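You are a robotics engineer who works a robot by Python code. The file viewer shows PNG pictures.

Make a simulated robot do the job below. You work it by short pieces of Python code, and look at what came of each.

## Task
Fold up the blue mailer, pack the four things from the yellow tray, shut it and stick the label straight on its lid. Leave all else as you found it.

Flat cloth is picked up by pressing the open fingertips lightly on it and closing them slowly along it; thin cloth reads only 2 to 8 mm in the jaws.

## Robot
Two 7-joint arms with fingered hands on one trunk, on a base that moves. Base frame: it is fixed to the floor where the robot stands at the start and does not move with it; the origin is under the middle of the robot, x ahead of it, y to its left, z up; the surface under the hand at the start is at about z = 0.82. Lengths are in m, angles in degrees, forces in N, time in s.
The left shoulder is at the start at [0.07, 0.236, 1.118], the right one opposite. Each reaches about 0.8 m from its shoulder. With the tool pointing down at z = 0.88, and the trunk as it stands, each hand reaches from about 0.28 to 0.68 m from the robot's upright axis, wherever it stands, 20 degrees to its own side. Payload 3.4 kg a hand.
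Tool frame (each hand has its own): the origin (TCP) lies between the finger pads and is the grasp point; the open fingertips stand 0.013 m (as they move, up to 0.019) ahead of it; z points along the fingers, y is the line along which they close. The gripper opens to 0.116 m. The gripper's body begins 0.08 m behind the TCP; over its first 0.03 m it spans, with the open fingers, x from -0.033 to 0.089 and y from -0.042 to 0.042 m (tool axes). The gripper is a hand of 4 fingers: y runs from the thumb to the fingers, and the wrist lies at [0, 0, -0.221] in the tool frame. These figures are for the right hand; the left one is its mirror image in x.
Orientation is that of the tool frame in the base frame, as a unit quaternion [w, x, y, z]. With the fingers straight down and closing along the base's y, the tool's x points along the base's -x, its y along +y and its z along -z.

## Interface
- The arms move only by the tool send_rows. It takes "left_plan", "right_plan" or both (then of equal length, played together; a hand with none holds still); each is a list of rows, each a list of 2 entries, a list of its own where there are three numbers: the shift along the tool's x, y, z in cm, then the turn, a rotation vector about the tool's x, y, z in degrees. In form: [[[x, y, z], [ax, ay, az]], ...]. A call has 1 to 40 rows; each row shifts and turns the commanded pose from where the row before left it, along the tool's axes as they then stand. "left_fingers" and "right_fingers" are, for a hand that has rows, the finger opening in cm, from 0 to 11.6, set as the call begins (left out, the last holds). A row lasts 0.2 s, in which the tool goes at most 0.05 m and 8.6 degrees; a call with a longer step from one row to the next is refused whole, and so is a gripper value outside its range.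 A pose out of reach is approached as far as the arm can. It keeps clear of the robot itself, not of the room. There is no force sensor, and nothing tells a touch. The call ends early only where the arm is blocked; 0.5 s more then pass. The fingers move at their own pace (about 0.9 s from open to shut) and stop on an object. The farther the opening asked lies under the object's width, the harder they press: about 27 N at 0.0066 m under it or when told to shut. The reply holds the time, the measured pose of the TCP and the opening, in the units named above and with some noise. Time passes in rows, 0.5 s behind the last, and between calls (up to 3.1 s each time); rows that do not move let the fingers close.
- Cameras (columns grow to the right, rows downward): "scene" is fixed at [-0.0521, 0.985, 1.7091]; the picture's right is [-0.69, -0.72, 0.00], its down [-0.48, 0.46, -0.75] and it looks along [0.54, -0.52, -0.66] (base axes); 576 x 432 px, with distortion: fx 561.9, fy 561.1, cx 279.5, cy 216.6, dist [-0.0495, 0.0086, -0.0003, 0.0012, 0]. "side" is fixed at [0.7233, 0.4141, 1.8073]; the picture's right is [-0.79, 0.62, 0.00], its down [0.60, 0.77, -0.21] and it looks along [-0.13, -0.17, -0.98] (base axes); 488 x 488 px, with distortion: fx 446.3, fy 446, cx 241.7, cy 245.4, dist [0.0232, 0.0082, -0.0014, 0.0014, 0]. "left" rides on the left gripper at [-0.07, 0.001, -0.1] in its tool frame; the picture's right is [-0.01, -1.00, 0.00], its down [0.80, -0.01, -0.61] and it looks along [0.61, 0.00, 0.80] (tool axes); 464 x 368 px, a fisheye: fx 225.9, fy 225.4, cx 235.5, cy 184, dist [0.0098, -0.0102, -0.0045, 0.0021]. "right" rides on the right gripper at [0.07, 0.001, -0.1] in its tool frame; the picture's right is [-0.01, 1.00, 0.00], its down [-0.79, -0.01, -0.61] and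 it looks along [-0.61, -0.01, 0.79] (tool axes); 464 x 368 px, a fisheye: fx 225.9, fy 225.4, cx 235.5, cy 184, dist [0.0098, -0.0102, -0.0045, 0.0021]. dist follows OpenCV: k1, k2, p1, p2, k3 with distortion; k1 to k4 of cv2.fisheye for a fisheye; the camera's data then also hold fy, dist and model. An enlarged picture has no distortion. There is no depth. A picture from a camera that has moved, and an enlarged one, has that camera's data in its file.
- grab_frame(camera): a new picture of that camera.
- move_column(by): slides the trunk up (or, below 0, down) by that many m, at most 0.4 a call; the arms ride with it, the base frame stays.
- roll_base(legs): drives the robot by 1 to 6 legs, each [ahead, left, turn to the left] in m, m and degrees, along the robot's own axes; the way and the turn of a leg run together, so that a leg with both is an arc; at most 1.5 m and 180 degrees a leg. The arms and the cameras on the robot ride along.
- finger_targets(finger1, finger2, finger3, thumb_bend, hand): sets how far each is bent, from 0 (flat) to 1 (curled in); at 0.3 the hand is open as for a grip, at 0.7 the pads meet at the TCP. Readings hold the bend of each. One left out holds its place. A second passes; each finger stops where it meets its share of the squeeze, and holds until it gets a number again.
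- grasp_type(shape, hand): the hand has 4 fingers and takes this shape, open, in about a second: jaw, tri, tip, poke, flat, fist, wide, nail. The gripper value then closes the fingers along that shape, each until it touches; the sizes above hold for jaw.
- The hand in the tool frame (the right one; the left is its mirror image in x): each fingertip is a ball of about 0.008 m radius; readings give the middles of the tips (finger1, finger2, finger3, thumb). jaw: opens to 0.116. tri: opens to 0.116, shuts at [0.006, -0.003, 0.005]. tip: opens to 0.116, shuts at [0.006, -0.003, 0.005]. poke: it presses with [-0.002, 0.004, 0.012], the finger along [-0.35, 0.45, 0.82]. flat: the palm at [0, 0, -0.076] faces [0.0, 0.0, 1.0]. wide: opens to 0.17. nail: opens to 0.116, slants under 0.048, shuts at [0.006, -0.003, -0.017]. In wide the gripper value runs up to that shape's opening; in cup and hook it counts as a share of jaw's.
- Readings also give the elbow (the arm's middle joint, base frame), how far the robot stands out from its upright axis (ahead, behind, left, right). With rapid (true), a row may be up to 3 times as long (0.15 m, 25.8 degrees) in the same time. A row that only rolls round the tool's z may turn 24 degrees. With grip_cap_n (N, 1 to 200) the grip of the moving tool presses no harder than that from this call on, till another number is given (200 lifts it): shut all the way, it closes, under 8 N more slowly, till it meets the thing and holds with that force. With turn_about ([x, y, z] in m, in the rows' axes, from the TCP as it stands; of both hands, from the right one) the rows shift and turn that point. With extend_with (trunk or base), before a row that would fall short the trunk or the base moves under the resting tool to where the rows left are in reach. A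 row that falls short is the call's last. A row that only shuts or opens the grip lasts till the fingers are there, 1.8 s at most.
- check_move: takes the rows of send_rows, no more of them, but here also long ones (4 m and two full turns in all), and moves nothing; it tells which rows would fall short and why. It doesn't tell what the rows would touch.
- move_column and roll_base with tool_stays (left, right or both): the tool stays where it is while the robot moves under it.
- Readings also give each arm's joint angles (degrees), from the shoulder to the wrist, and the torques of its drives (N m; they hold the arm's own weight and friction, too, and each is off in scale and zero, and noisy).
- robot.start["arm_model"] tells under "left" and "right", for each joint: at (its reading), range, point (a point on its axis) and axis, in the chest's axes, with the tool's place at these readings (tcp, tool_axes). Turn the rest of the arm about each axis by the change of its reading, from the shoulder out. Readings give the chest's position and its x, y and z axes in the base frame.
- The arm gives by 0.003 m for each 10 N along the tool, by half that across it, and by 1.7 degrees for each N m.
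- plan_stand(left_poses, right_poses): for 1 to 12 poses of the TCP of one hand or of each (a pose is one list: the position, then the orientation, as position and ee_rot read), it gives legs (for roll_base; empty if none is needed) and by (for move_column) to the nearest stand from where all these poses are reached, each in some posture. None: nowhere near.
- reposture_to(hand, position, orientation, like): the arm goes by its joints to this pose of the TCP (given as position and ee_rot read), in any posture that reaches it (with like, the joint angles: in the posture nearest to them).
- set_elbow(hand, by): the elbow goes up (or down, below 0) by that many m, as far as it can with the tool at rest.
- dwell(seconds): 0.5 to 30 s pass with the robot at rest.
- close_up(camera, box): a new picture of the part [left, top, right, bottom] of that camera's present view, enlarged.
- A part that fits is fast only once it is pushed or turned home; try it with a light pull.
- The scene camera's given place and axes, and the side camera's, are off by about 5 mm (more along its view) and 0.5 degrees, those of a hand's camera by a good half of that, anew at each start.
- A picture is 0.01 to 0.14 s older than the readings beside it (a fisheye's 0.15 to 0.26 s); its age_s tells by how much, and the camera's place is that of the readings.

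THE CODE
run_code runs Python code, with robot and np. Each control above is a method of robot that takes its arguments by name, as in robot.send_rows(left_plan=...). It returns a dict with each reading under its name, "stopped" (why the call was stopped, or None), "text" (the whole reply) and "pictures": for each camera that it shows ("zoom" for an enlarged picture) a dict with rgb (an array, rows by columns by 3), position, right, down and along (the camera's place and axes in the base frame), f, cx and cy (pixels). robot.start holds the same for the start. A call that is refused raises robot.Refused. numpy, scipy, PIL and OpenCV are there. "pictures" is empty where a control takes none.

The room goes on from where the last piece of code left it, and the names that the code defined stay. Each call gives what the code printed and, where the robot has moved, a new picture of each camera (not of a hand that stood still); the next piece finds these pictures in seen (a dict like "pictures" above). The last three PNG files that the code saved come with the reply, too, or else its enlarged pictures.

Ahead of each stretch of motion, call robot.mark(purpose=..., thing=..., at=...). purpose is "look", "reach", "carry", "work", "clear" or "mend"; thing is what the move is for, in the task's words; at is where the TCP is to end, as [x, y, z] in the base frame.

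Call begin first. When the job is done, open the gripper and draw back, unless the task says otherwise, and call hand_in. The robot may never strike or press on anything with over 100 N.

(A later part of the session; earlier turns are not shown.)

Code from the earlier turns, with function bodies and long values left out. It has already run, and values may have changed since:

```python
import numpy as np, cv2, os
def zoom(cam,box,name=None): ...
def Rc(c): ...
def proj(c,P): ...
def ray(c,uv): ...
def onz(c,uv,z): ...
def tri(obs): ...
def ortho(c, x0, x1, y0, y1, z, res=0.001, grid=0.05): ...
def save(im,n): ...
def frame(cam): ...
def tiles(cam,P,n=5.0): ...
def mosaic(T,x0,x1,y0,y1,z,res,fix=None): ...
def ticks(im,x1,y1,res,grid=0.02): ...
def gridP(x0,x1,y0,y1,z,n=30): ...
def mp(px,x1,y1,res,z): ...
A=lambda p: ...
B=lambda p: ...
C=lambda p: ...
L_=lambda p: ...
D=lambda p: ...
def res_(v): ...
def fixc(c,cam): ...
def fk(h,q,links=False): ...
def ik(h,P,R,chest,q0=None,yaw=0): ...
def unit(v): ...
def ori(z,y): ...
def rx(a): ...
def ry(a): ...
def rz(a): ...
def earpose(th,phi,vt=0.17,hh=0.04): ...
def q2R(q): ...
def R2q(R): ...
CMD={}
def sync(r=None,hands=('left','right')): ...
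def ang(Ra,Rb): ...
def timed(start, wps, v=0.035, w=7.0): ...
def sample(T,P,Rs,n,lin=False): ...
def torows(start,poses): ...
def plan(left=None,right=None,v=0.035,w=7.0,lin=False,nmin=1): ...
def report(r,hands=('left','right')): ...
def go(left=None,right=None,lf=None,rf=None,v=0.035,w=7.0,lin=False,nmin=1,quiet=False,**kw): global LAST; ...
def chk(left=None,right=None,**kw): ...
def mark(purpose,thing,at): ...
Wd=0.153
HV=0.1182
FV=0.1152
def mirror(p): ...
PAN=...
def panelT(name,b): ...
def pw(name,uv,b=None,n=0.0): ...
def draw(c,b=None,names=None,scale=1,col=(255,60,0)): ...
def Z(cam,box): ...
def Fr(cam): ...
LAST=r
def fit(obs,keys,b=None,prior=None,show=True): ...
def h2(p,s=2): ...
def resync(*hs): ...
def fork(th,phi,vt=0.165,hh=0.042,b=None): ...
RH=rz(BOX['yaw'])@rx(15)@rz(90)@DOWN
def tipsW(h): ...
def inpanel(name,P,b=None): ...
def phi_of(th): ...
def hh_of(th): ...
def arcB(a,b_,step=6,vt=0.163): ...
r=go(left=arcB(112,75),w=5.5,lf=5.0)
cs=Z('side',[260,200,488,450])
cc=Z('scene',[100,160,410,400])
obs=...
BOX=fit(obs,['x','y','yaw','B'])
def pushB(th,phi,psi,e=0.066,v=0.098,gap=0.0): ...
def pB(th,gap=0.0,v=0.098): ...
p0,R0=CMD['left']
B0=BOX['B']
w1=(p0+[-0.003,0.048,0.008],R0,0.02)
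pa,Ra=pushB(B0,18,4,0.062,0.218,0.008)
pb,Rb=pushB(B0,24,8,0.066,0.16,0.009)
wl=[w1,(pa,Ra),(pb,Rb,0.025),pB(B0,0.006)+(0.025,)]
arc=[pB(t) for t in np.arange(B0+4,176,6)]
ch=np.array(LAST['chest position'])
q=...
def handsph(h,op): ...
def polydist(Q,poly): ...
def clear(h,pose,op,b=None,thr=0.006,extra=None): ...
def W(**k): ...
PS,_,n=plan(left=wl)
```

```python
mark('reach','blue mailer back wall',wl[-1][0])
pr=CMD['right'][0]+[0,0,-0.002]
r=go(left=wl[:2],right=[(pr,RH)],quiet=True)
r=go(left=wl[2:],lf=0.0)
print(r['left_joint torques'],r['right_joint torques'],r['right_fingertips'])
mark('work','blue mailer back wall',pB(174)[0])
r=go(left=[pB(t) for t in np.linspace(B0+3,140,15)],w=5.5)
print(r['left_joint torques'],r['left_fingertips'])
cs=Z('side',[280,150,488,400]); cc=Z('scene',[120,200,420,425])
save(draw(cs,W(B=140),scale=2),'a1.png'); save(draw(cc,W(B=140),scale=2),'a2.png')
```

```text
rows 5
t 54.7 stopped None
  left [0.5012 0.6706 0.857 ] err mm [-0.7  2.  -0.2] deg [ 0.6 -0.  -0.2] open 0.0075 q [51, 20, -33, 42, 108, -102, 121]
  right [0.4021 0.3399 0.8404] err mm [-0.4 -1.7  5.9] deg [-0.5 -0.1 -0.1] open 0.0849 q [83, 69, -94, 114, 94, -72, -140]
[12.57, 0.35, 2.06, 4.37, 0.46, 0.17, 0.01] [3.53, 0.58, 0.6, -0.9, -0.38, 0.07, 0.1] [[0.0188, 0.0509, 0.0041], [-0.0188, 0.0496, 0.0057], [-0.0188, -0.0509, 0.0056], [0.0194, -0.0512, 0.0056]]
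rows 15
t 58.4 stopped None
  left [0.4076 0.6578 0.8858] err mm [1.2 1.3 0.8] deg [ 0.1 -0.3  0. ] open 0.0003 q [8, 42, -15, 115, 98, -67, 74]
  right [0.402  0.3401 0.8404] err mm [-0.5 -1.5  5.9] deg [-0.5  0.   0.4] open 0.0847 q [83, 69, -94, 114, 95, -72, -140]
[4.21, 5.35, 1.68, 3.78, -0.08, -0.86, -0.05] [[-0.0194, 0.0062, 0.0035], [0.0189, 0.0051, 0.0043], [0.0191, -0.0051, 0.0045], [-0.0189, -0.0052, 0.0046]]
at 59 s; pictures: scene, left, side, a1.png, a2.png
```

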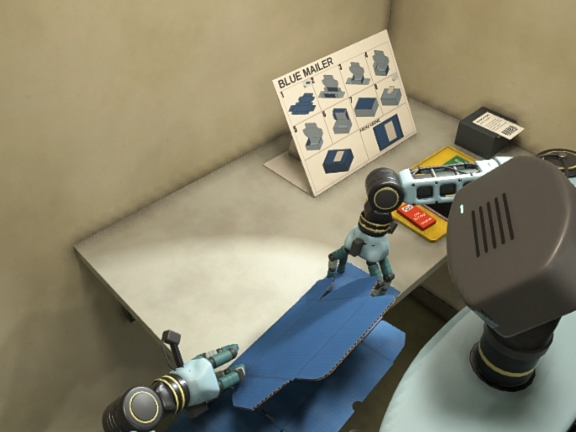

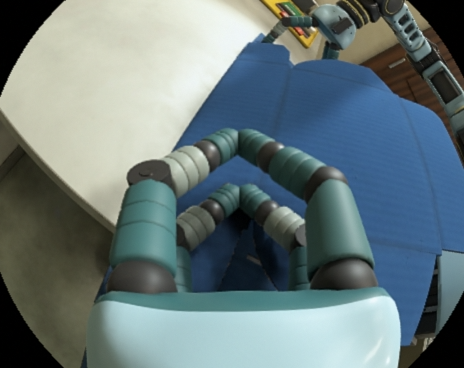

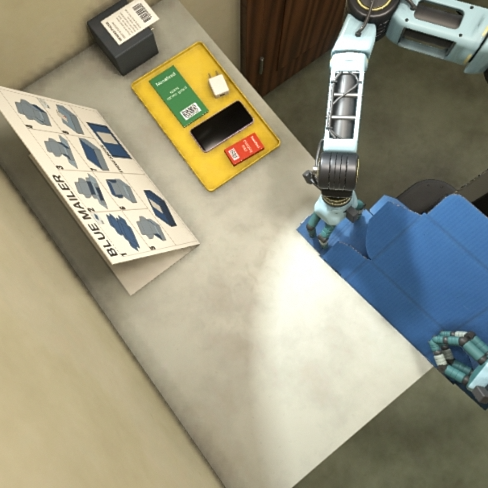

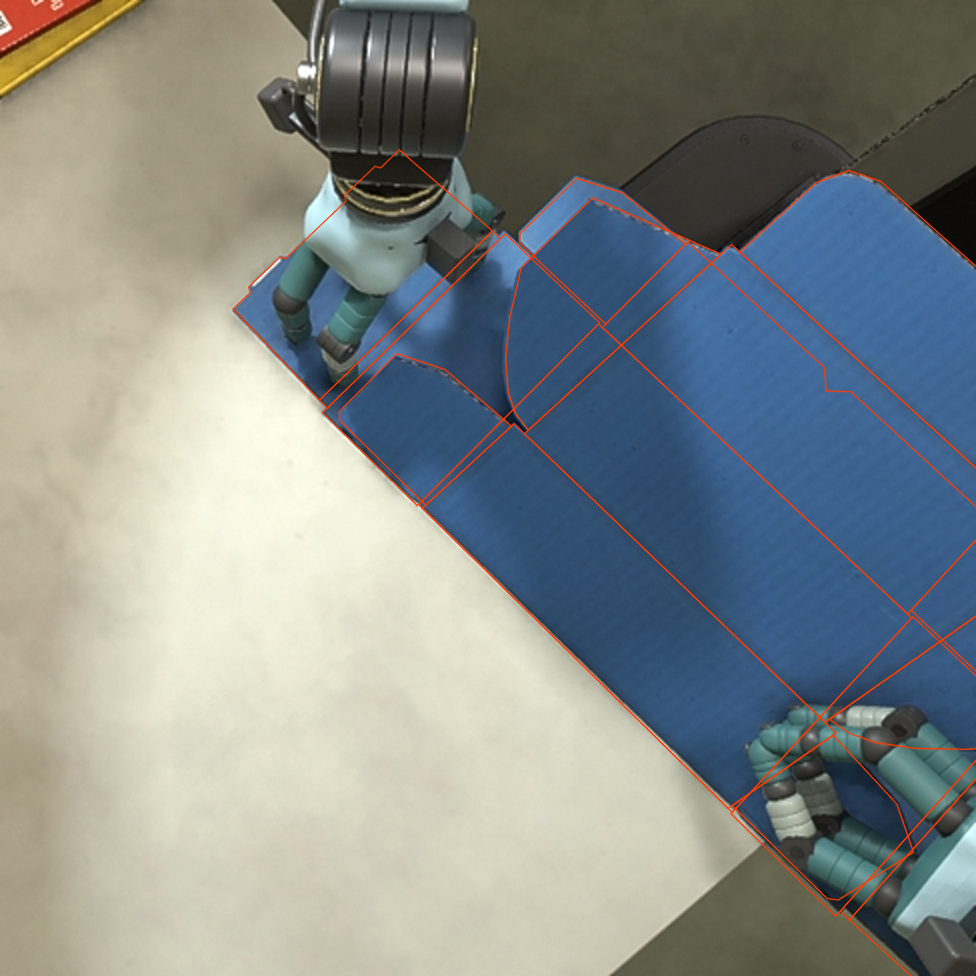

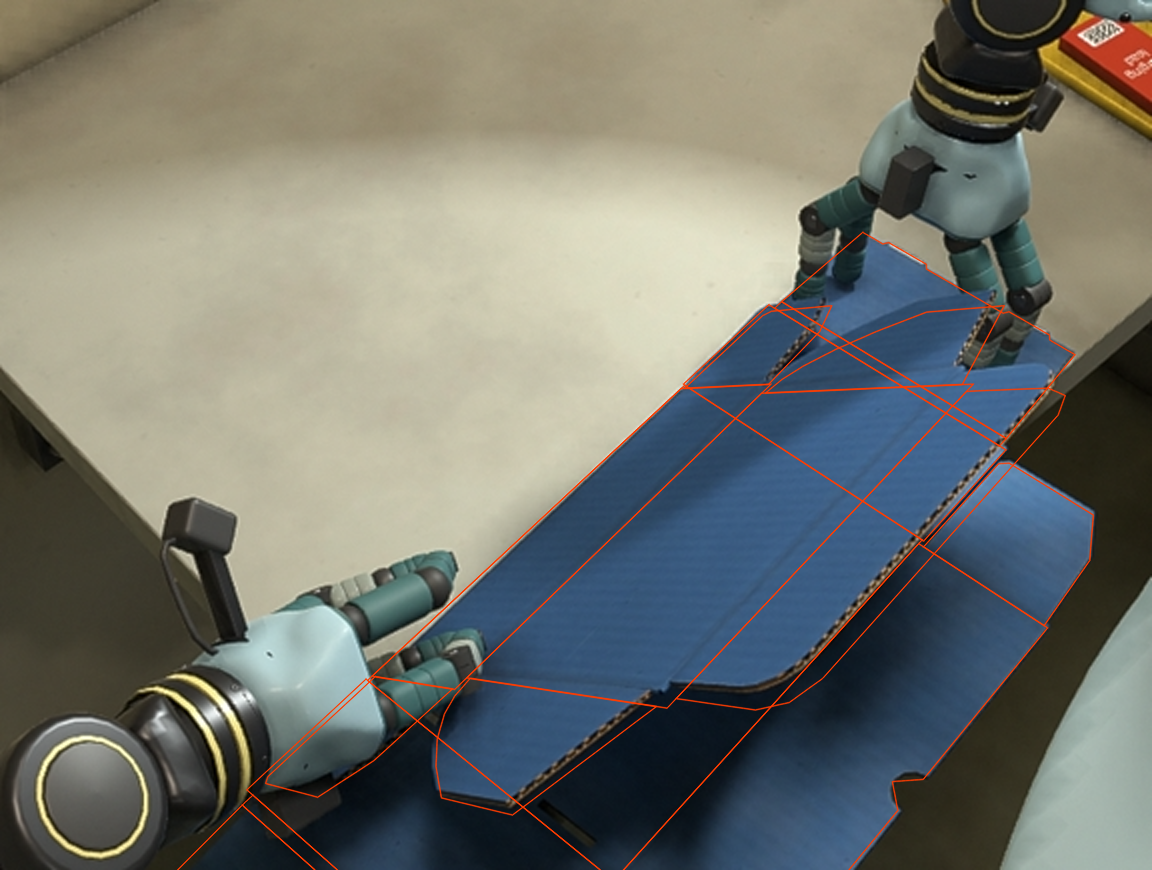

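```python
def errv(h): return (np.array(LAST[h+'_position'])-CMD[h][0])*1000
th=140
for t2 in (154,165,174):
    r=go(left=[pB(t) for t in np.linspace(th,t2,4)[1:]],w=5.0,quiet=True); th=t2
    print(t2,errv('left'),r['left_joint torques'])
    if errv('left')[2]>3.5: break
cs=Z('side',[280,150,488,400]); cc=Z('scene',[120,200,420,432])
save(draw(cs,W(B=th),scale=2),'a1.png'); save(draw(cc,W(B=th),scale=2),'a2.png'); save(draw(Fr('right'),W(B=th),scale=2),'a3.png')
```

```text
154 [2.4633 1.852  7.5889] [-4.87, 8.08, -4.69, -0.45, -2.46, -4.9, -0.19]
at 61 s; pictures: scene, left, side, a1.png, a2.png, a3.png
```

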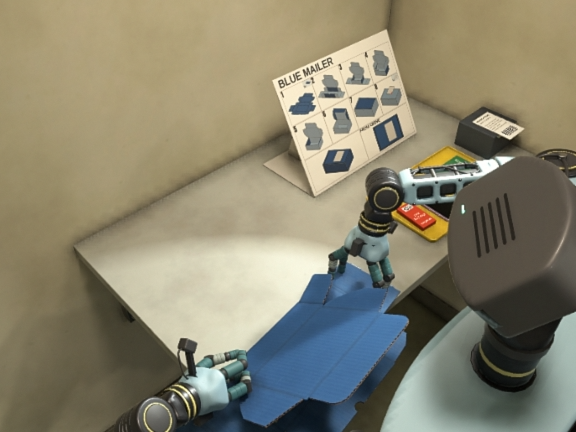

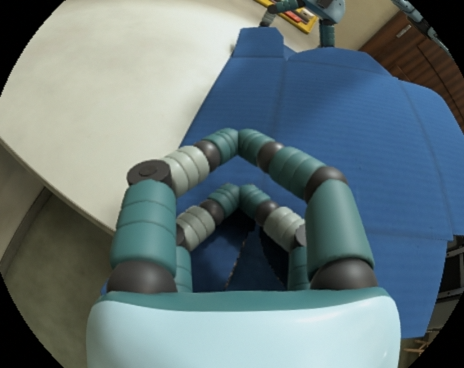

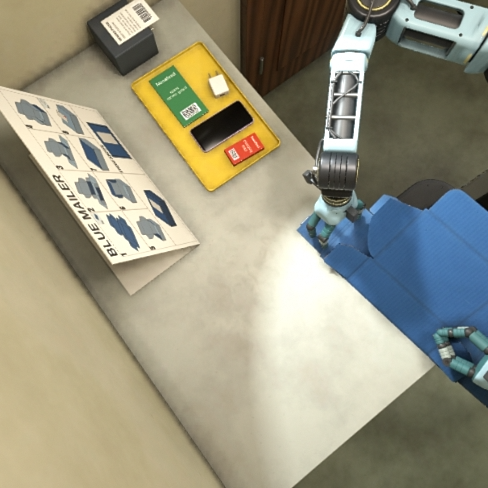

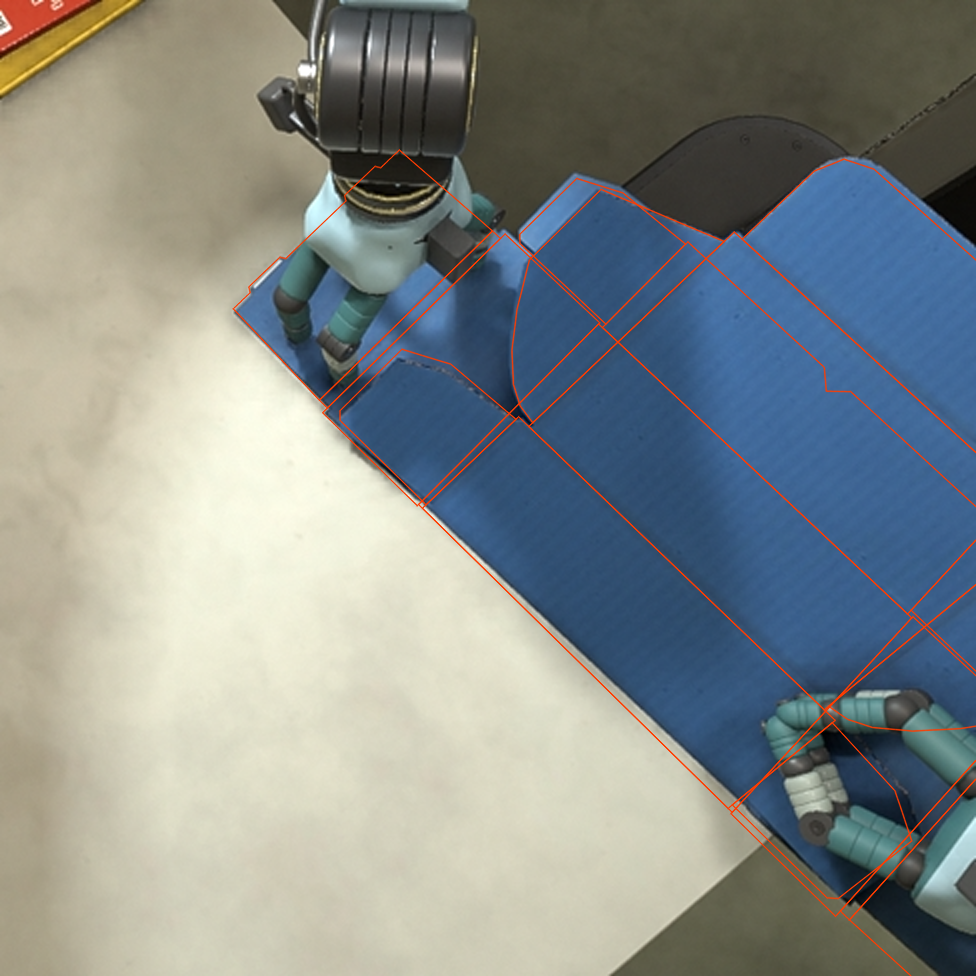

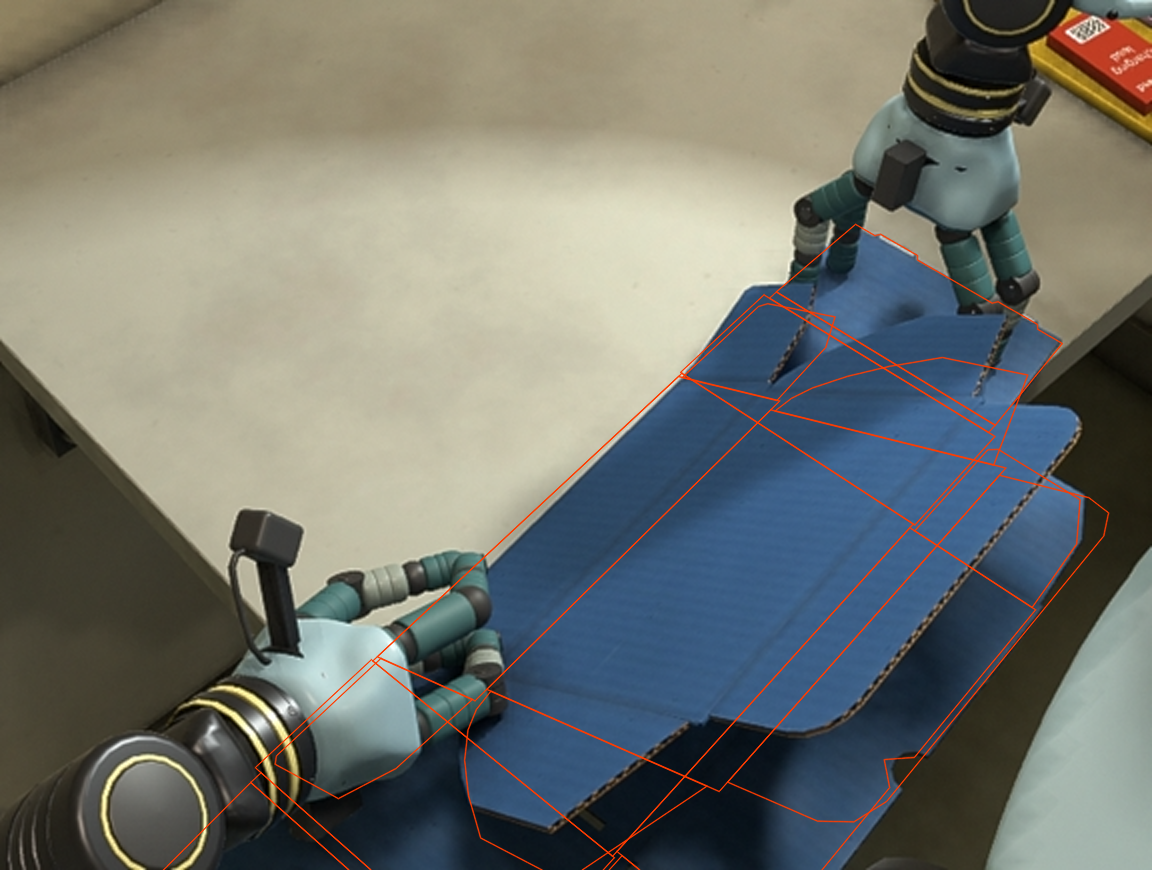

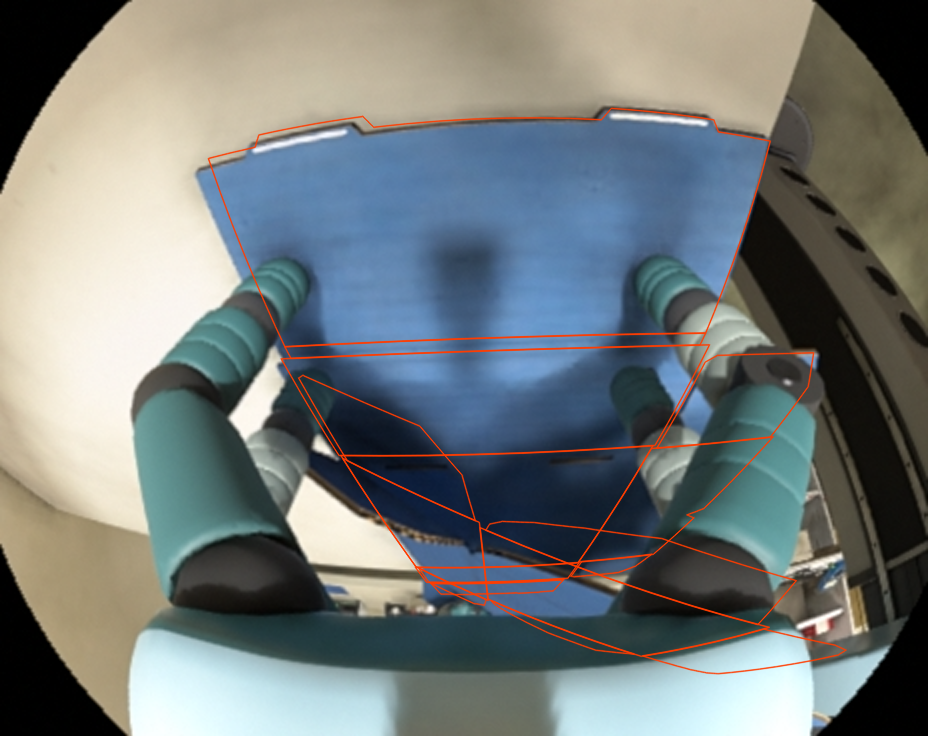

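```python
z1=Z('scene',[285,255,365,315]); save(z1['rgb'],'a1.png')
z2=Z('right',[120,170,270,300]); save(z2['rgb'],'a2.png')
z3=Z('left',[160,170,310,300]); save(z3['rgb'],'a3.png')
obs=[(cc,'lid',(0.377,0.1075),h2((704,723))),(cc,'DL',(0.347,0.1725),h2((551,830))),(cc,'DR',(0.347,-0.1725),h2((1008,316))),(cc,'BER',(Wd+0.057,-0.187),h2((815,284))),(cc,'BER',(Wd+0.007,-0.187),h2((752,286))),(cc,'B',(0.228,-FV),h2((770,383))),(cs,'DR',(0.347,-0.1725),h2((597,191))),(cs,'BER',(Wd+0.057,-0.187),h2((400,361))),(cs,'lid',(0.377,-0.1075),h2((734,234))),(cs,'IR',(0.147,-0.2724),h2((234,310))),(cs,'base',(0.153,-HV),h2((422,503))),(cs,'FER',(-0.057,-0.187),h2((576,173)))]
b=fit(obs,['x','y','yaw','B','lid','BER'],W(B=143))
```

```text
{'x': 0.2893, 'y': 0.5455, 'yaw': 7.4, 'B': 143.2, 'lid': 0.5, 'BER': -11.2} res [-1.4, 0.9, -0.0, -0.3, -0.2, -0.1, -0.2, -0.3, 0.3, 0.0, 1.3, -0.0, -0.5, -0.5, -1.1, -0.6, 0.5, -1.0, 0.4, 1.3, 1.7, 0.4, -0.9, 0.2]
at 62 s; pictures: a1.png, a2.png, a3.png
```

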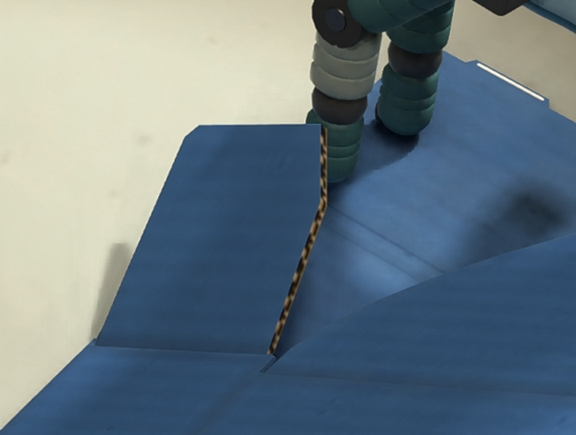

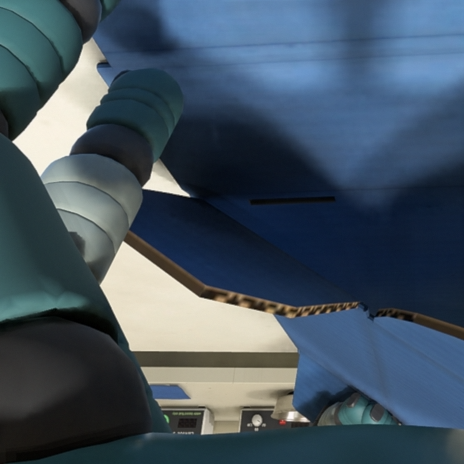

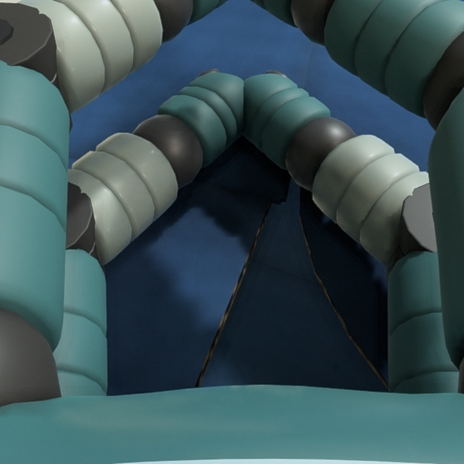

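```python
BOXold=dict(BOX)
r=go(left=[pB(147.5)],w=5.0,quiet=True); print(errv('left'),r['left_joint torques'])
r=robot.dwell(seconds=15); LAST=r; print(errv('left'),r['left_joint torques'])
BOX.update(x=b['x'],y=b['y'],yaw=b['yaw'])
mark('work','blue mailer back wall',pB(80)[0])
r=go(left=[pB(t) for t in np.linspace(140,80,11)],w=5.5)
print(r['left_joint torques'])
cs=Z('side',[260,200,488,450]); cc=Z('scene',[100,160,410,400])
save(draw(cs,W(B=80),scale=2),'a1.png'); save(draw(cc,W(B=80),scale=2),'a2.png')
```

```text
[-1.4997  2.0633 -0.0916] [4.96, 4.36, 3.22, 3.87, 0.08, -0.11, 0.0]
[-1.0997  2.3633  0.0084] [5.05, 4.79, 2.39, 3.55, 0.03, -0.45, -0.01]
rows 13
t 81.1 stopped None
  left [0.4667 0.6711 0.8815] err mm [-0.7  2.6  0.6] deg [ 0.3  0.2 -0.1] open 0.0003 q [34, 33, -28, 80, 110, -87, 117]
  right [0.4022 0.3399 0.8406] err mm [-0.3 -1.7  6.1] deg [-0.3 -0.   0.1] open 0.0852 q [83, 69, -94, 114, 95, -72, -140]
[11.38, 3.47, 3.97, 4.76, 0.67, 0.25, 0.02]
at 81 s; pictures: scene, left, side, a1.png, a2.png
```

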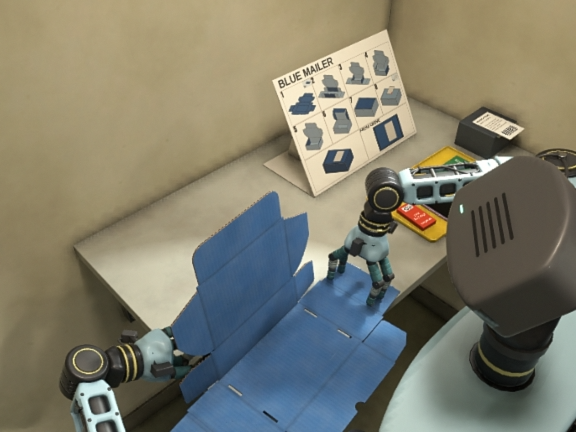

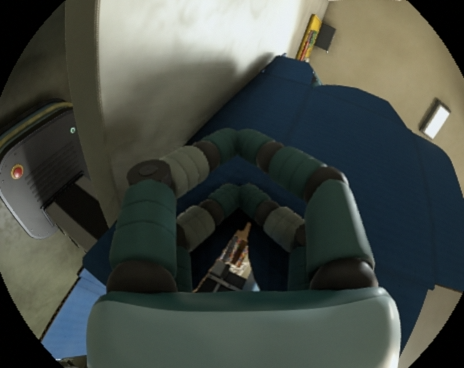

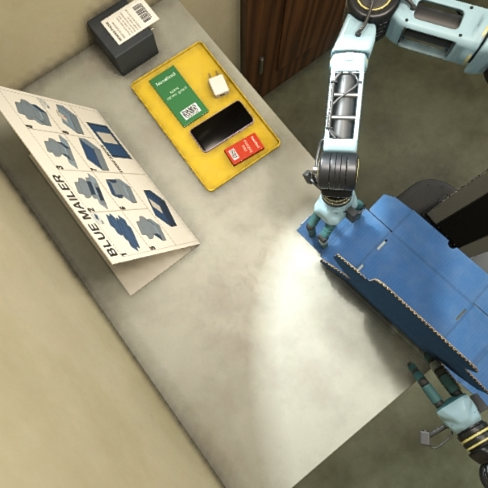

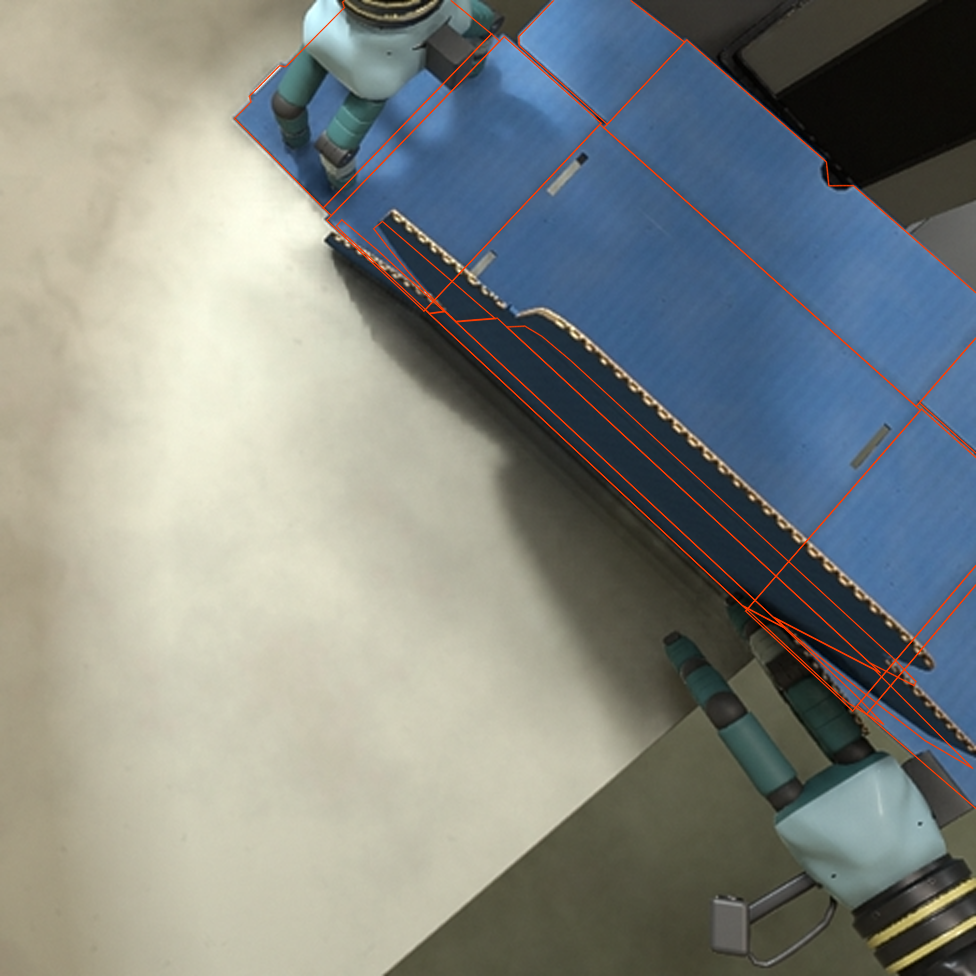

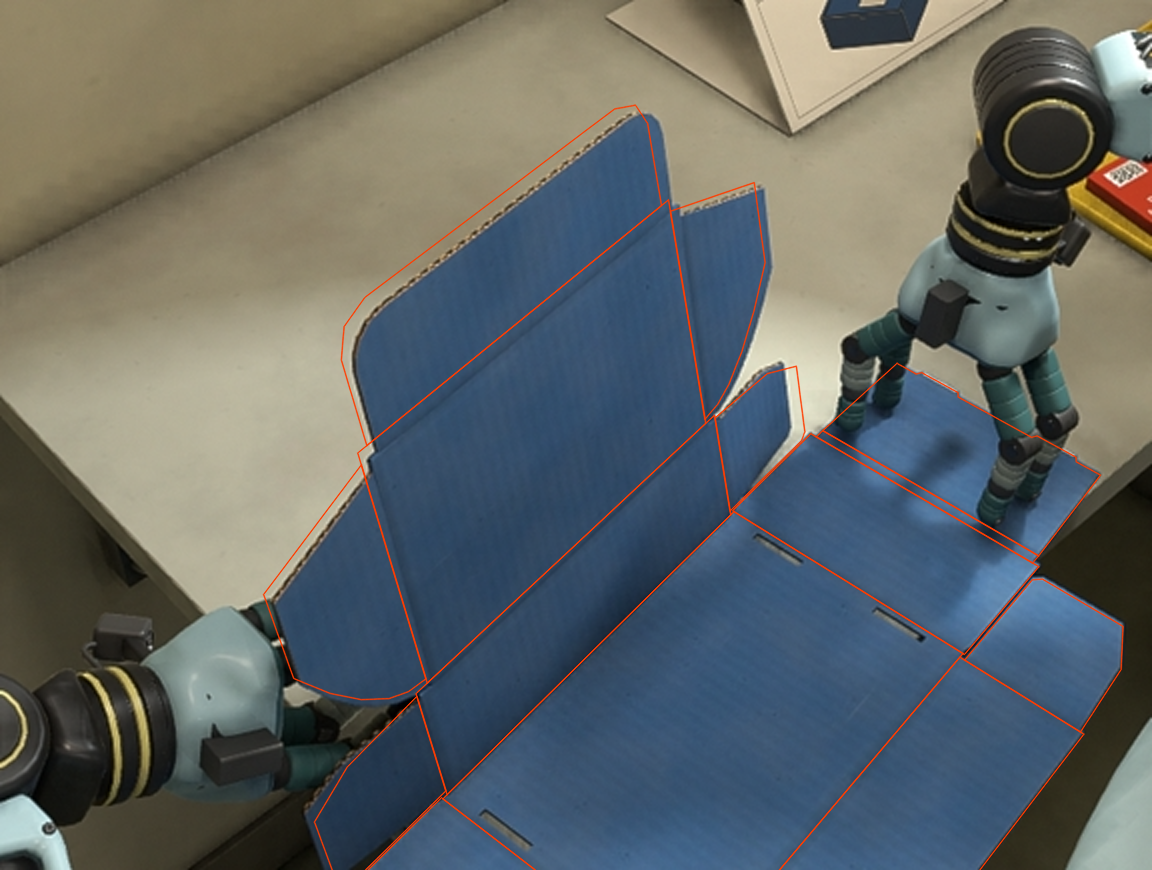

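```python
obs=[(cc,'lid',(0.377,0.1075),h2((368,459))),(cc,'lid',(0.377,-0.1075),h2((677,206))),(cc,'DL',(0.347,0.1725),h2((272,603))),(cc,'DR',(0.347,-0.1725),h2((764,188))),(cc,'BER',(Wd+0.057,-0.187),h2((782,364))),(cc,'BEL',(Wd+0.057,0.187),h2((306,815))),
(cs,'DR',(0.347,-0.1725),h2((393,212))),(cs,'lid',(0.377,-0.1075),h2((512,311))),(cs,'BER',(Wd+0.057,-0.187),h2((330,233))),(cs,'BEL',(Wd+0.057,0.187),h2((867,731))),
(cs,'IR',(0.147,-0.2724),h2((234,119))),(cs,'base',(0.0,HV),h2((920,403))),(cs,'base',(0.0,-HV),h2((603,122))),(cc,'base',(0.153,HV),h2((445,797)))]
b=fit(obs,['x','y','yaw','B','lid','BER','BEL'],W(B=82))
print(inpanel('B',tipsW('left'),b))
z1=Z('side',[415,330,488,403]); save(z1['rgb'],'a1.png')
z3=Z('left',[190,150,290,250]); save(np.clip(z3['rgb'].astype(float)*3,0,255).astype(np.uint8),'a3.png')
```

```text
{'x': 0.2877, 'y': 0.5452, 'yaw': 7.7, 'B': 83.0, 'lid': -2.4, 'BER': -10.3, 'BEL': -9.5} res [0.1, 0.6, 0.4, -0.8, 0.9, -0.2, -0.7, -0.8, -0.2, -1.1, -0.4, -0.4, -0.5, 0.1, -1.8, -1.7, 1.2, 0.1, 3.2, 0.6, 0.7, -0.6, 1.0, 2.0, -1.1, 0.1, -0.1, 2.2]
[[ 0.2078  0.0967 -0.0513]
 [ 0.2139  0.103  -0.014 ]
 [ 0.2231  0.0985 -0.0143]
 [ 0.2177  0.091  -0.0511]]
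at 81 s; pictures: a1.png, a3.png
```

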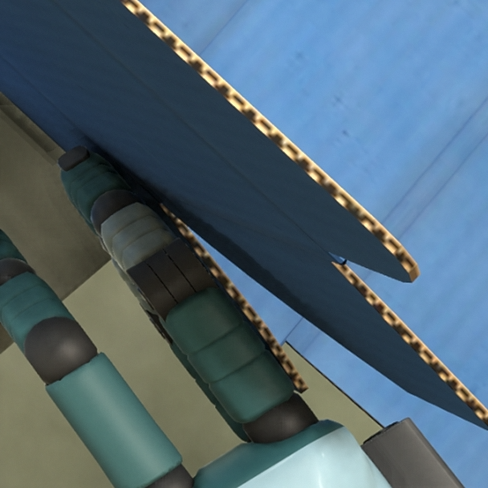

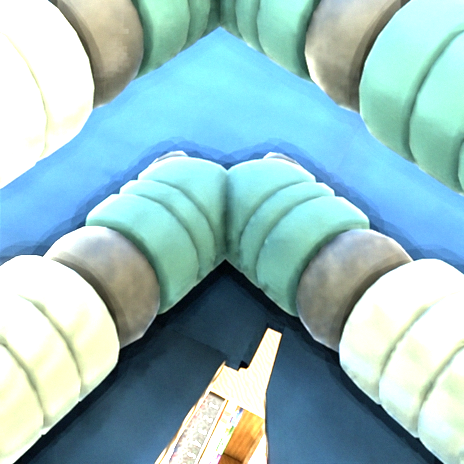

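```python
BOX=dict(b); BOX.update(B=82,lid=-1)
def bp(u,v,z,b=None): return pw('base',(u,v),b,z)
def bR(b=None): return panelT('base',b or BOX)[0]
def earsweep(h,front,eps,rho,yaw,phi=12,op=0.05,hz=0.041,lean=0.004,gap=0.0):
    # pose with the inner finger pair on the ear's outer face
    sv=1 if h=='left' else -1; su=-1 if front else 1   # su: outward direction of the wall
    H=np.array([(0 if front else Wd)+su*lean,sv*FV]); e=np.radians(eps)
    t=H+np.array([su*(-rho*np.sin(e)+(0.009+gap)*np.cos(e)),sv*(rho*np.cos(e)+(0.009+gap)*np.sin(e))])
    y,f=np.radians([yaw,phi]); z=np.array([np.sin(y)*np.cos(f),-sv*np.cos(y)*np.cos(f),-np.sin(f)])
    out=np.array([np.cos(y),sv*np.sin(y),0])
    R=bR()@ori(z,out)            # tool y toward +u: camera up for either hand
    tipt=np.array([0,-su*(op/2+0.008),0.005])
    return bp(t[0],t[1],hz)-R@tipt,R
for h in('left','right'):
    R=earsweep(h,False,0,0.05,0)[1]; print(h,'camera dir',R[:,0]*(1 if h=='right' else -1))
resync('left')
p0,R0=CMD['left']
ps,Rs=earsweep('left',False,-10,0.056,-5,gap=0.006)
wl=[(p0+bR()@np.array([0.022,0.025,-0.003]),R0,0.02),(ps+bR()@np.array([0.008,0,0.004]),Rs),(ps,Rs,0.01)]
PS,_,n=plan(left=wl)
for i,p in enumerate(PS['left']): print(i,clear('left',p,min(0.05,0.025*i)))
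chk(left=wl)
```

```text
left camera dir [ 0.0277 -0.2061  0.9781]
right camera dir [-0.0277  0.2061  0.9781]
0 []
1 []
2 []
3 []
4 []
5 []
6 []
7 []
8 ['BEL/f3mid 5']
9 ['BEL/f3mid 3']
10 ['BEL/f3mid 2']
11 ['BEL/f3mid -0']
12 ['BEL/f3mid -2']
13 ['BEL/f3mid -0']
14 ['BEL/f3mid 2']
15 ['BEL/f3mid 4']
16 []
17 ['BEL/thmid -2']
18 every row is in reach
left fingertips at the last pose, as now bent (base frame): [[0.485, 0.734, 0.881], [0.483, 0.742, 0.844], [0.473, 0.741, 0.844], [0.475, 0.733, 0.881]]
at 81 s; pictures: scene, side
```

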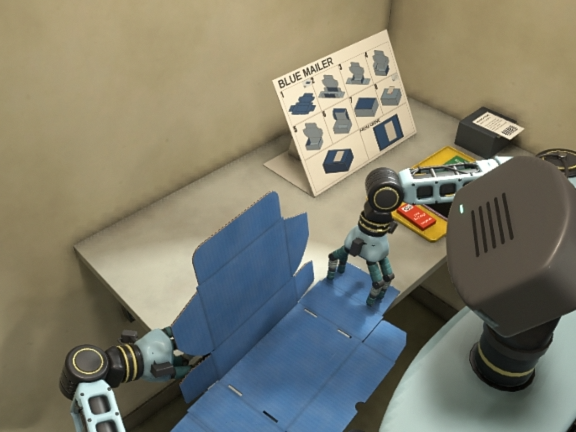

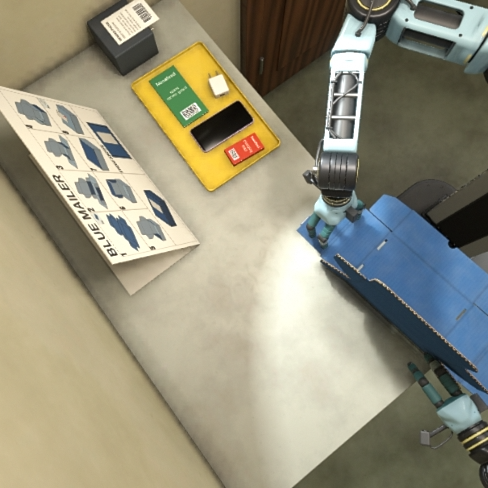

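```python
ps,Rs=earsweep('left',False,-10,0.058,-5,gap=0.016)
wl=[(p0+bR()@np.array([0.022,0.03,-0.003]),R0,0.02),(ps+bR()@np.array([0.003,0.004,0.004]),Rs,0.035,8),(ps,Rs,0.01)]
mark('reach','blue mailer back left ear',ps)
r=go(left=wl,lf=5.0)
cs=Z('side',[260,200,488,450]); cc=Z('scene',[100,160,410,420])
save(draw(cs,scale=2),'a1.png'); save(draw(cc,scale=2),'a2.png')
```

```text
rows 16
t 84.9 stopped None
  left [0.4876 0.7424 0.8629] err mm [-0.4 -1.2 -0.6] deg [ 0.1 -0.2 -0.3] open 0.0496 q [23, 31, -10, 74, 110, -89, 4]
  right [0.4023 0.34   0.8406] err mm [-0.2 -1.6  6.1] deg [-0.3 -0.   0.1] open 0.0853 q [83, 69, -94, 114, 95, -72, -140]
at 85 s; pictures: scene, left, side, a1.png, a2.png
```

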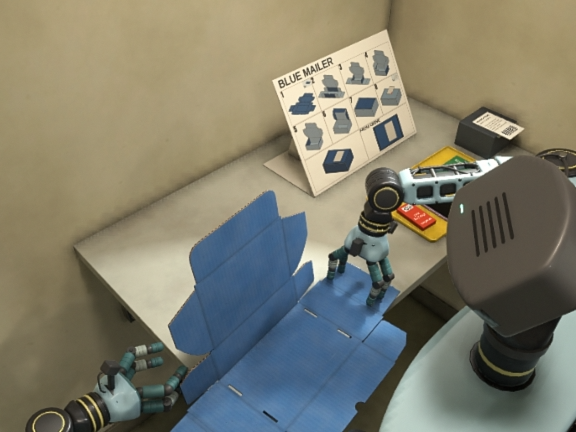

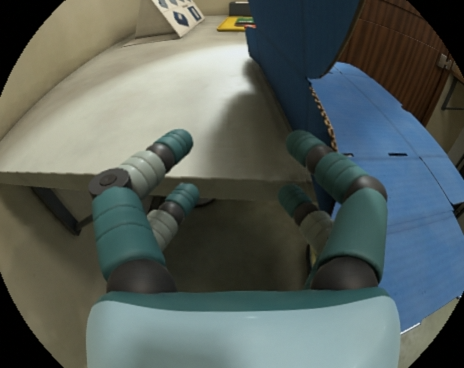

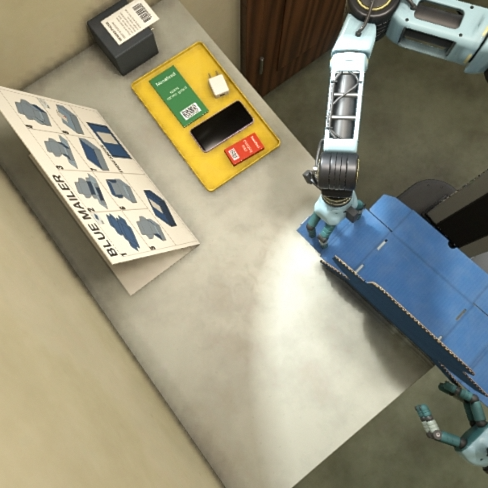

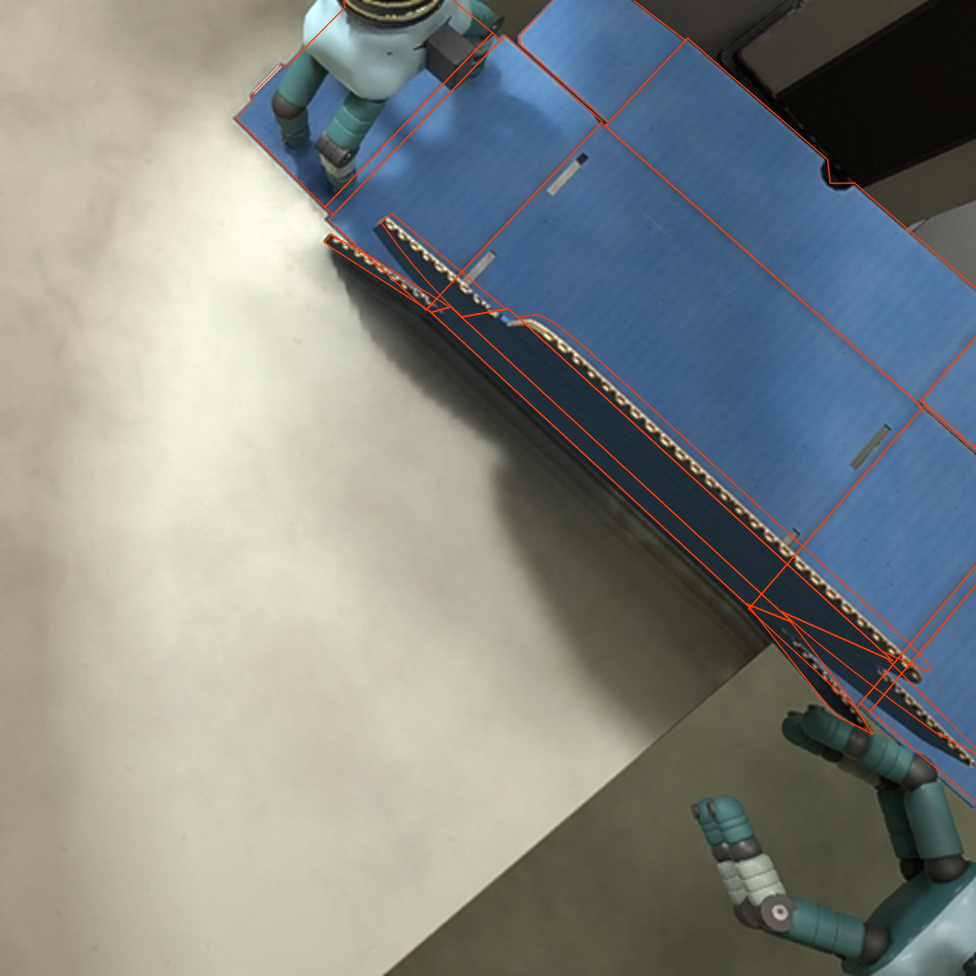

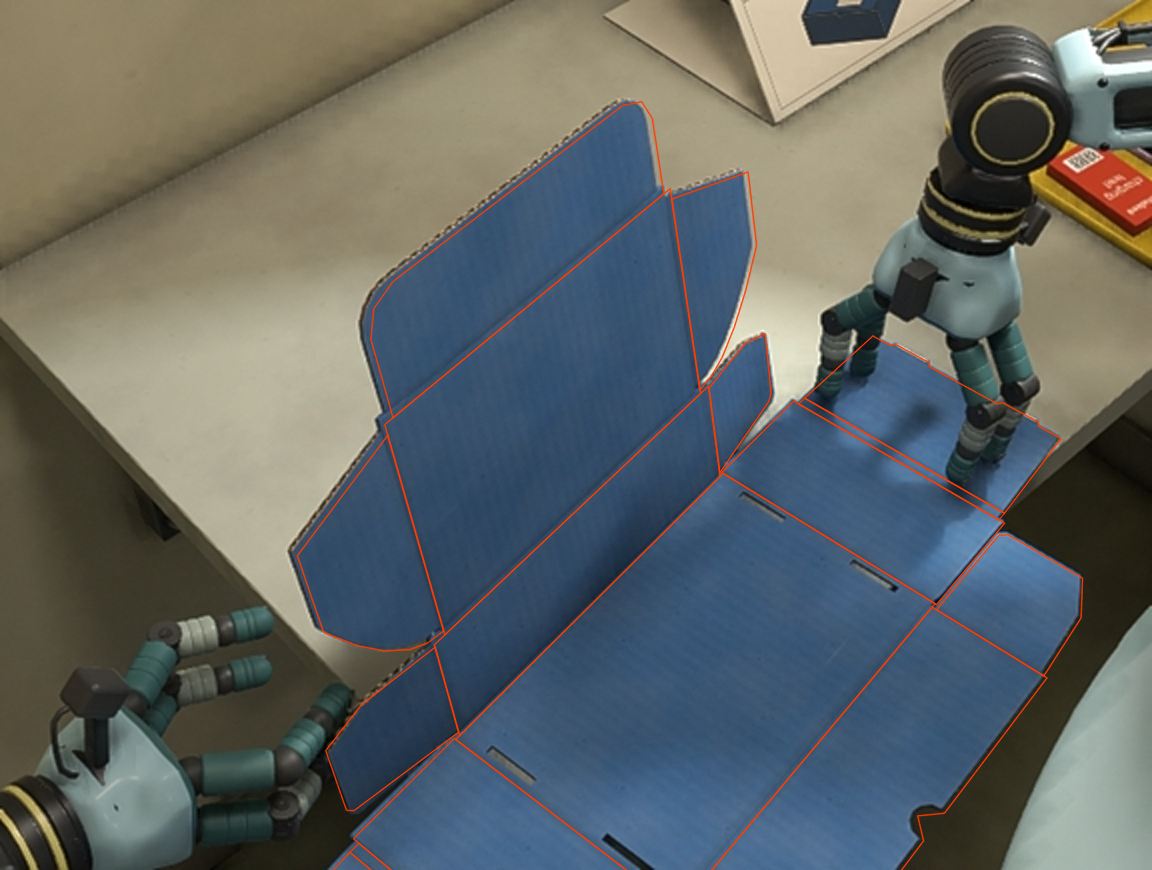

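```python
BOX.update(B=81,lid=-1)
def earpath(h,front,e0=5):
    E=[e for e in (5,25,45,65,85,105,125,145) if e>=e0]
    wp=[earsweep(h,front,e,np.interp(e,[0,45,90,120,145],[0.056,0.052,0.046,0.041,0.042]),np.interp(e,[0,90],[-3,14])*( -1 if front and False else 1),lean=0.003) for e in E]
    return wp
def earpinch(h,front,yaw=14,depth=0.024):
    sv=1 if h=='left' else -1; su=-1 if front else 1
    R=earsweep(h,front,140,0.04,yaw)[1]
    return bp((0 if front else Wd)-su*0.001,sv*(FV-depth),0.041),R
wl=earpath('left',False)+[earpinch('left',False)]
for e,p in zip((5,25,45,65,85,105,125,145,150),wl): print(e,np.round(inpanel('base',[p[0]])[0],3),clear('left',p,0.05,W(B=88,BEL=e)))
print(clear('left',wl[-1],0.005,W(B=88,BEL=172)))
```

```text
5 [0.193 0.175 0.042] ['BEL/thmid -2']
25 [0.174 0.174 0.042] ['BEL/thtip -1']
45 [0.158 0.166 0.042] ['BEL/thtip -2']
65 [0.147 0.154 0.042] ['BEL/thtip -3']
85 [0.141 0.14  0.042] ['BEL/thtip -4']
105 [0.142 0.125 0.042] ['BEL/thtip -4']
125 [0.148 0.112 0.042] ['BEL/thtip -4']
145 [0.155 0.099 0.042] ['BEL/thtip -4']
150 [0.152 0.091 0.041] ['BEL/thtip -1']
['B/f2tip -0', 'BEL/thtip -3']
at 85 s; pictures: none, as the robot has not moved
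```

```python
mark('work','blue mailer back left ear',wl[-1][0])
r=go(left=wl,v=0.016)
c1=Fr('left'); save(draw(c1,W(B=85,BEL=148),names=['B','BEL','base'],scale=2),'a1.png')
cc=Z('scene',[150,290,290,410]); save(draw(cc,W(B=85,BEL=148),names=['B','BEL','base'],scale=2),'a2.png')
print(r['left_fingertips'],r['left_joint torques'])
```

```text
rows 10
t 87.5 stopped None
  left [0.4249 0.6559 0.8626] err mm [-1.2  0.1  0.1] deg [ 0.2 -0.  -0.6] open 0.0506 q [-7, 28, -6, 114, 94, -56, 23]
  right [0.4024 0.3399 0.8402] err mm [-0.1 -1.7  5.7] deg [-0.5  0.3  0. ] open 0.0833 q [83, 68, -94, 114, 95, -72, -140]
[[-0.0189, 0.0337, 0.0046], [0.0198, 0.0324, 0.0047], [0.0195, -0.0326, 0.0047], [-0.0185, -0.0341, 0.004]] [5.48, 2.49, 2.06, 5.64, 0.55, 0.45, 0.07]
at 88 s; pictures: scene, left, side, a1.png, a2.png
```

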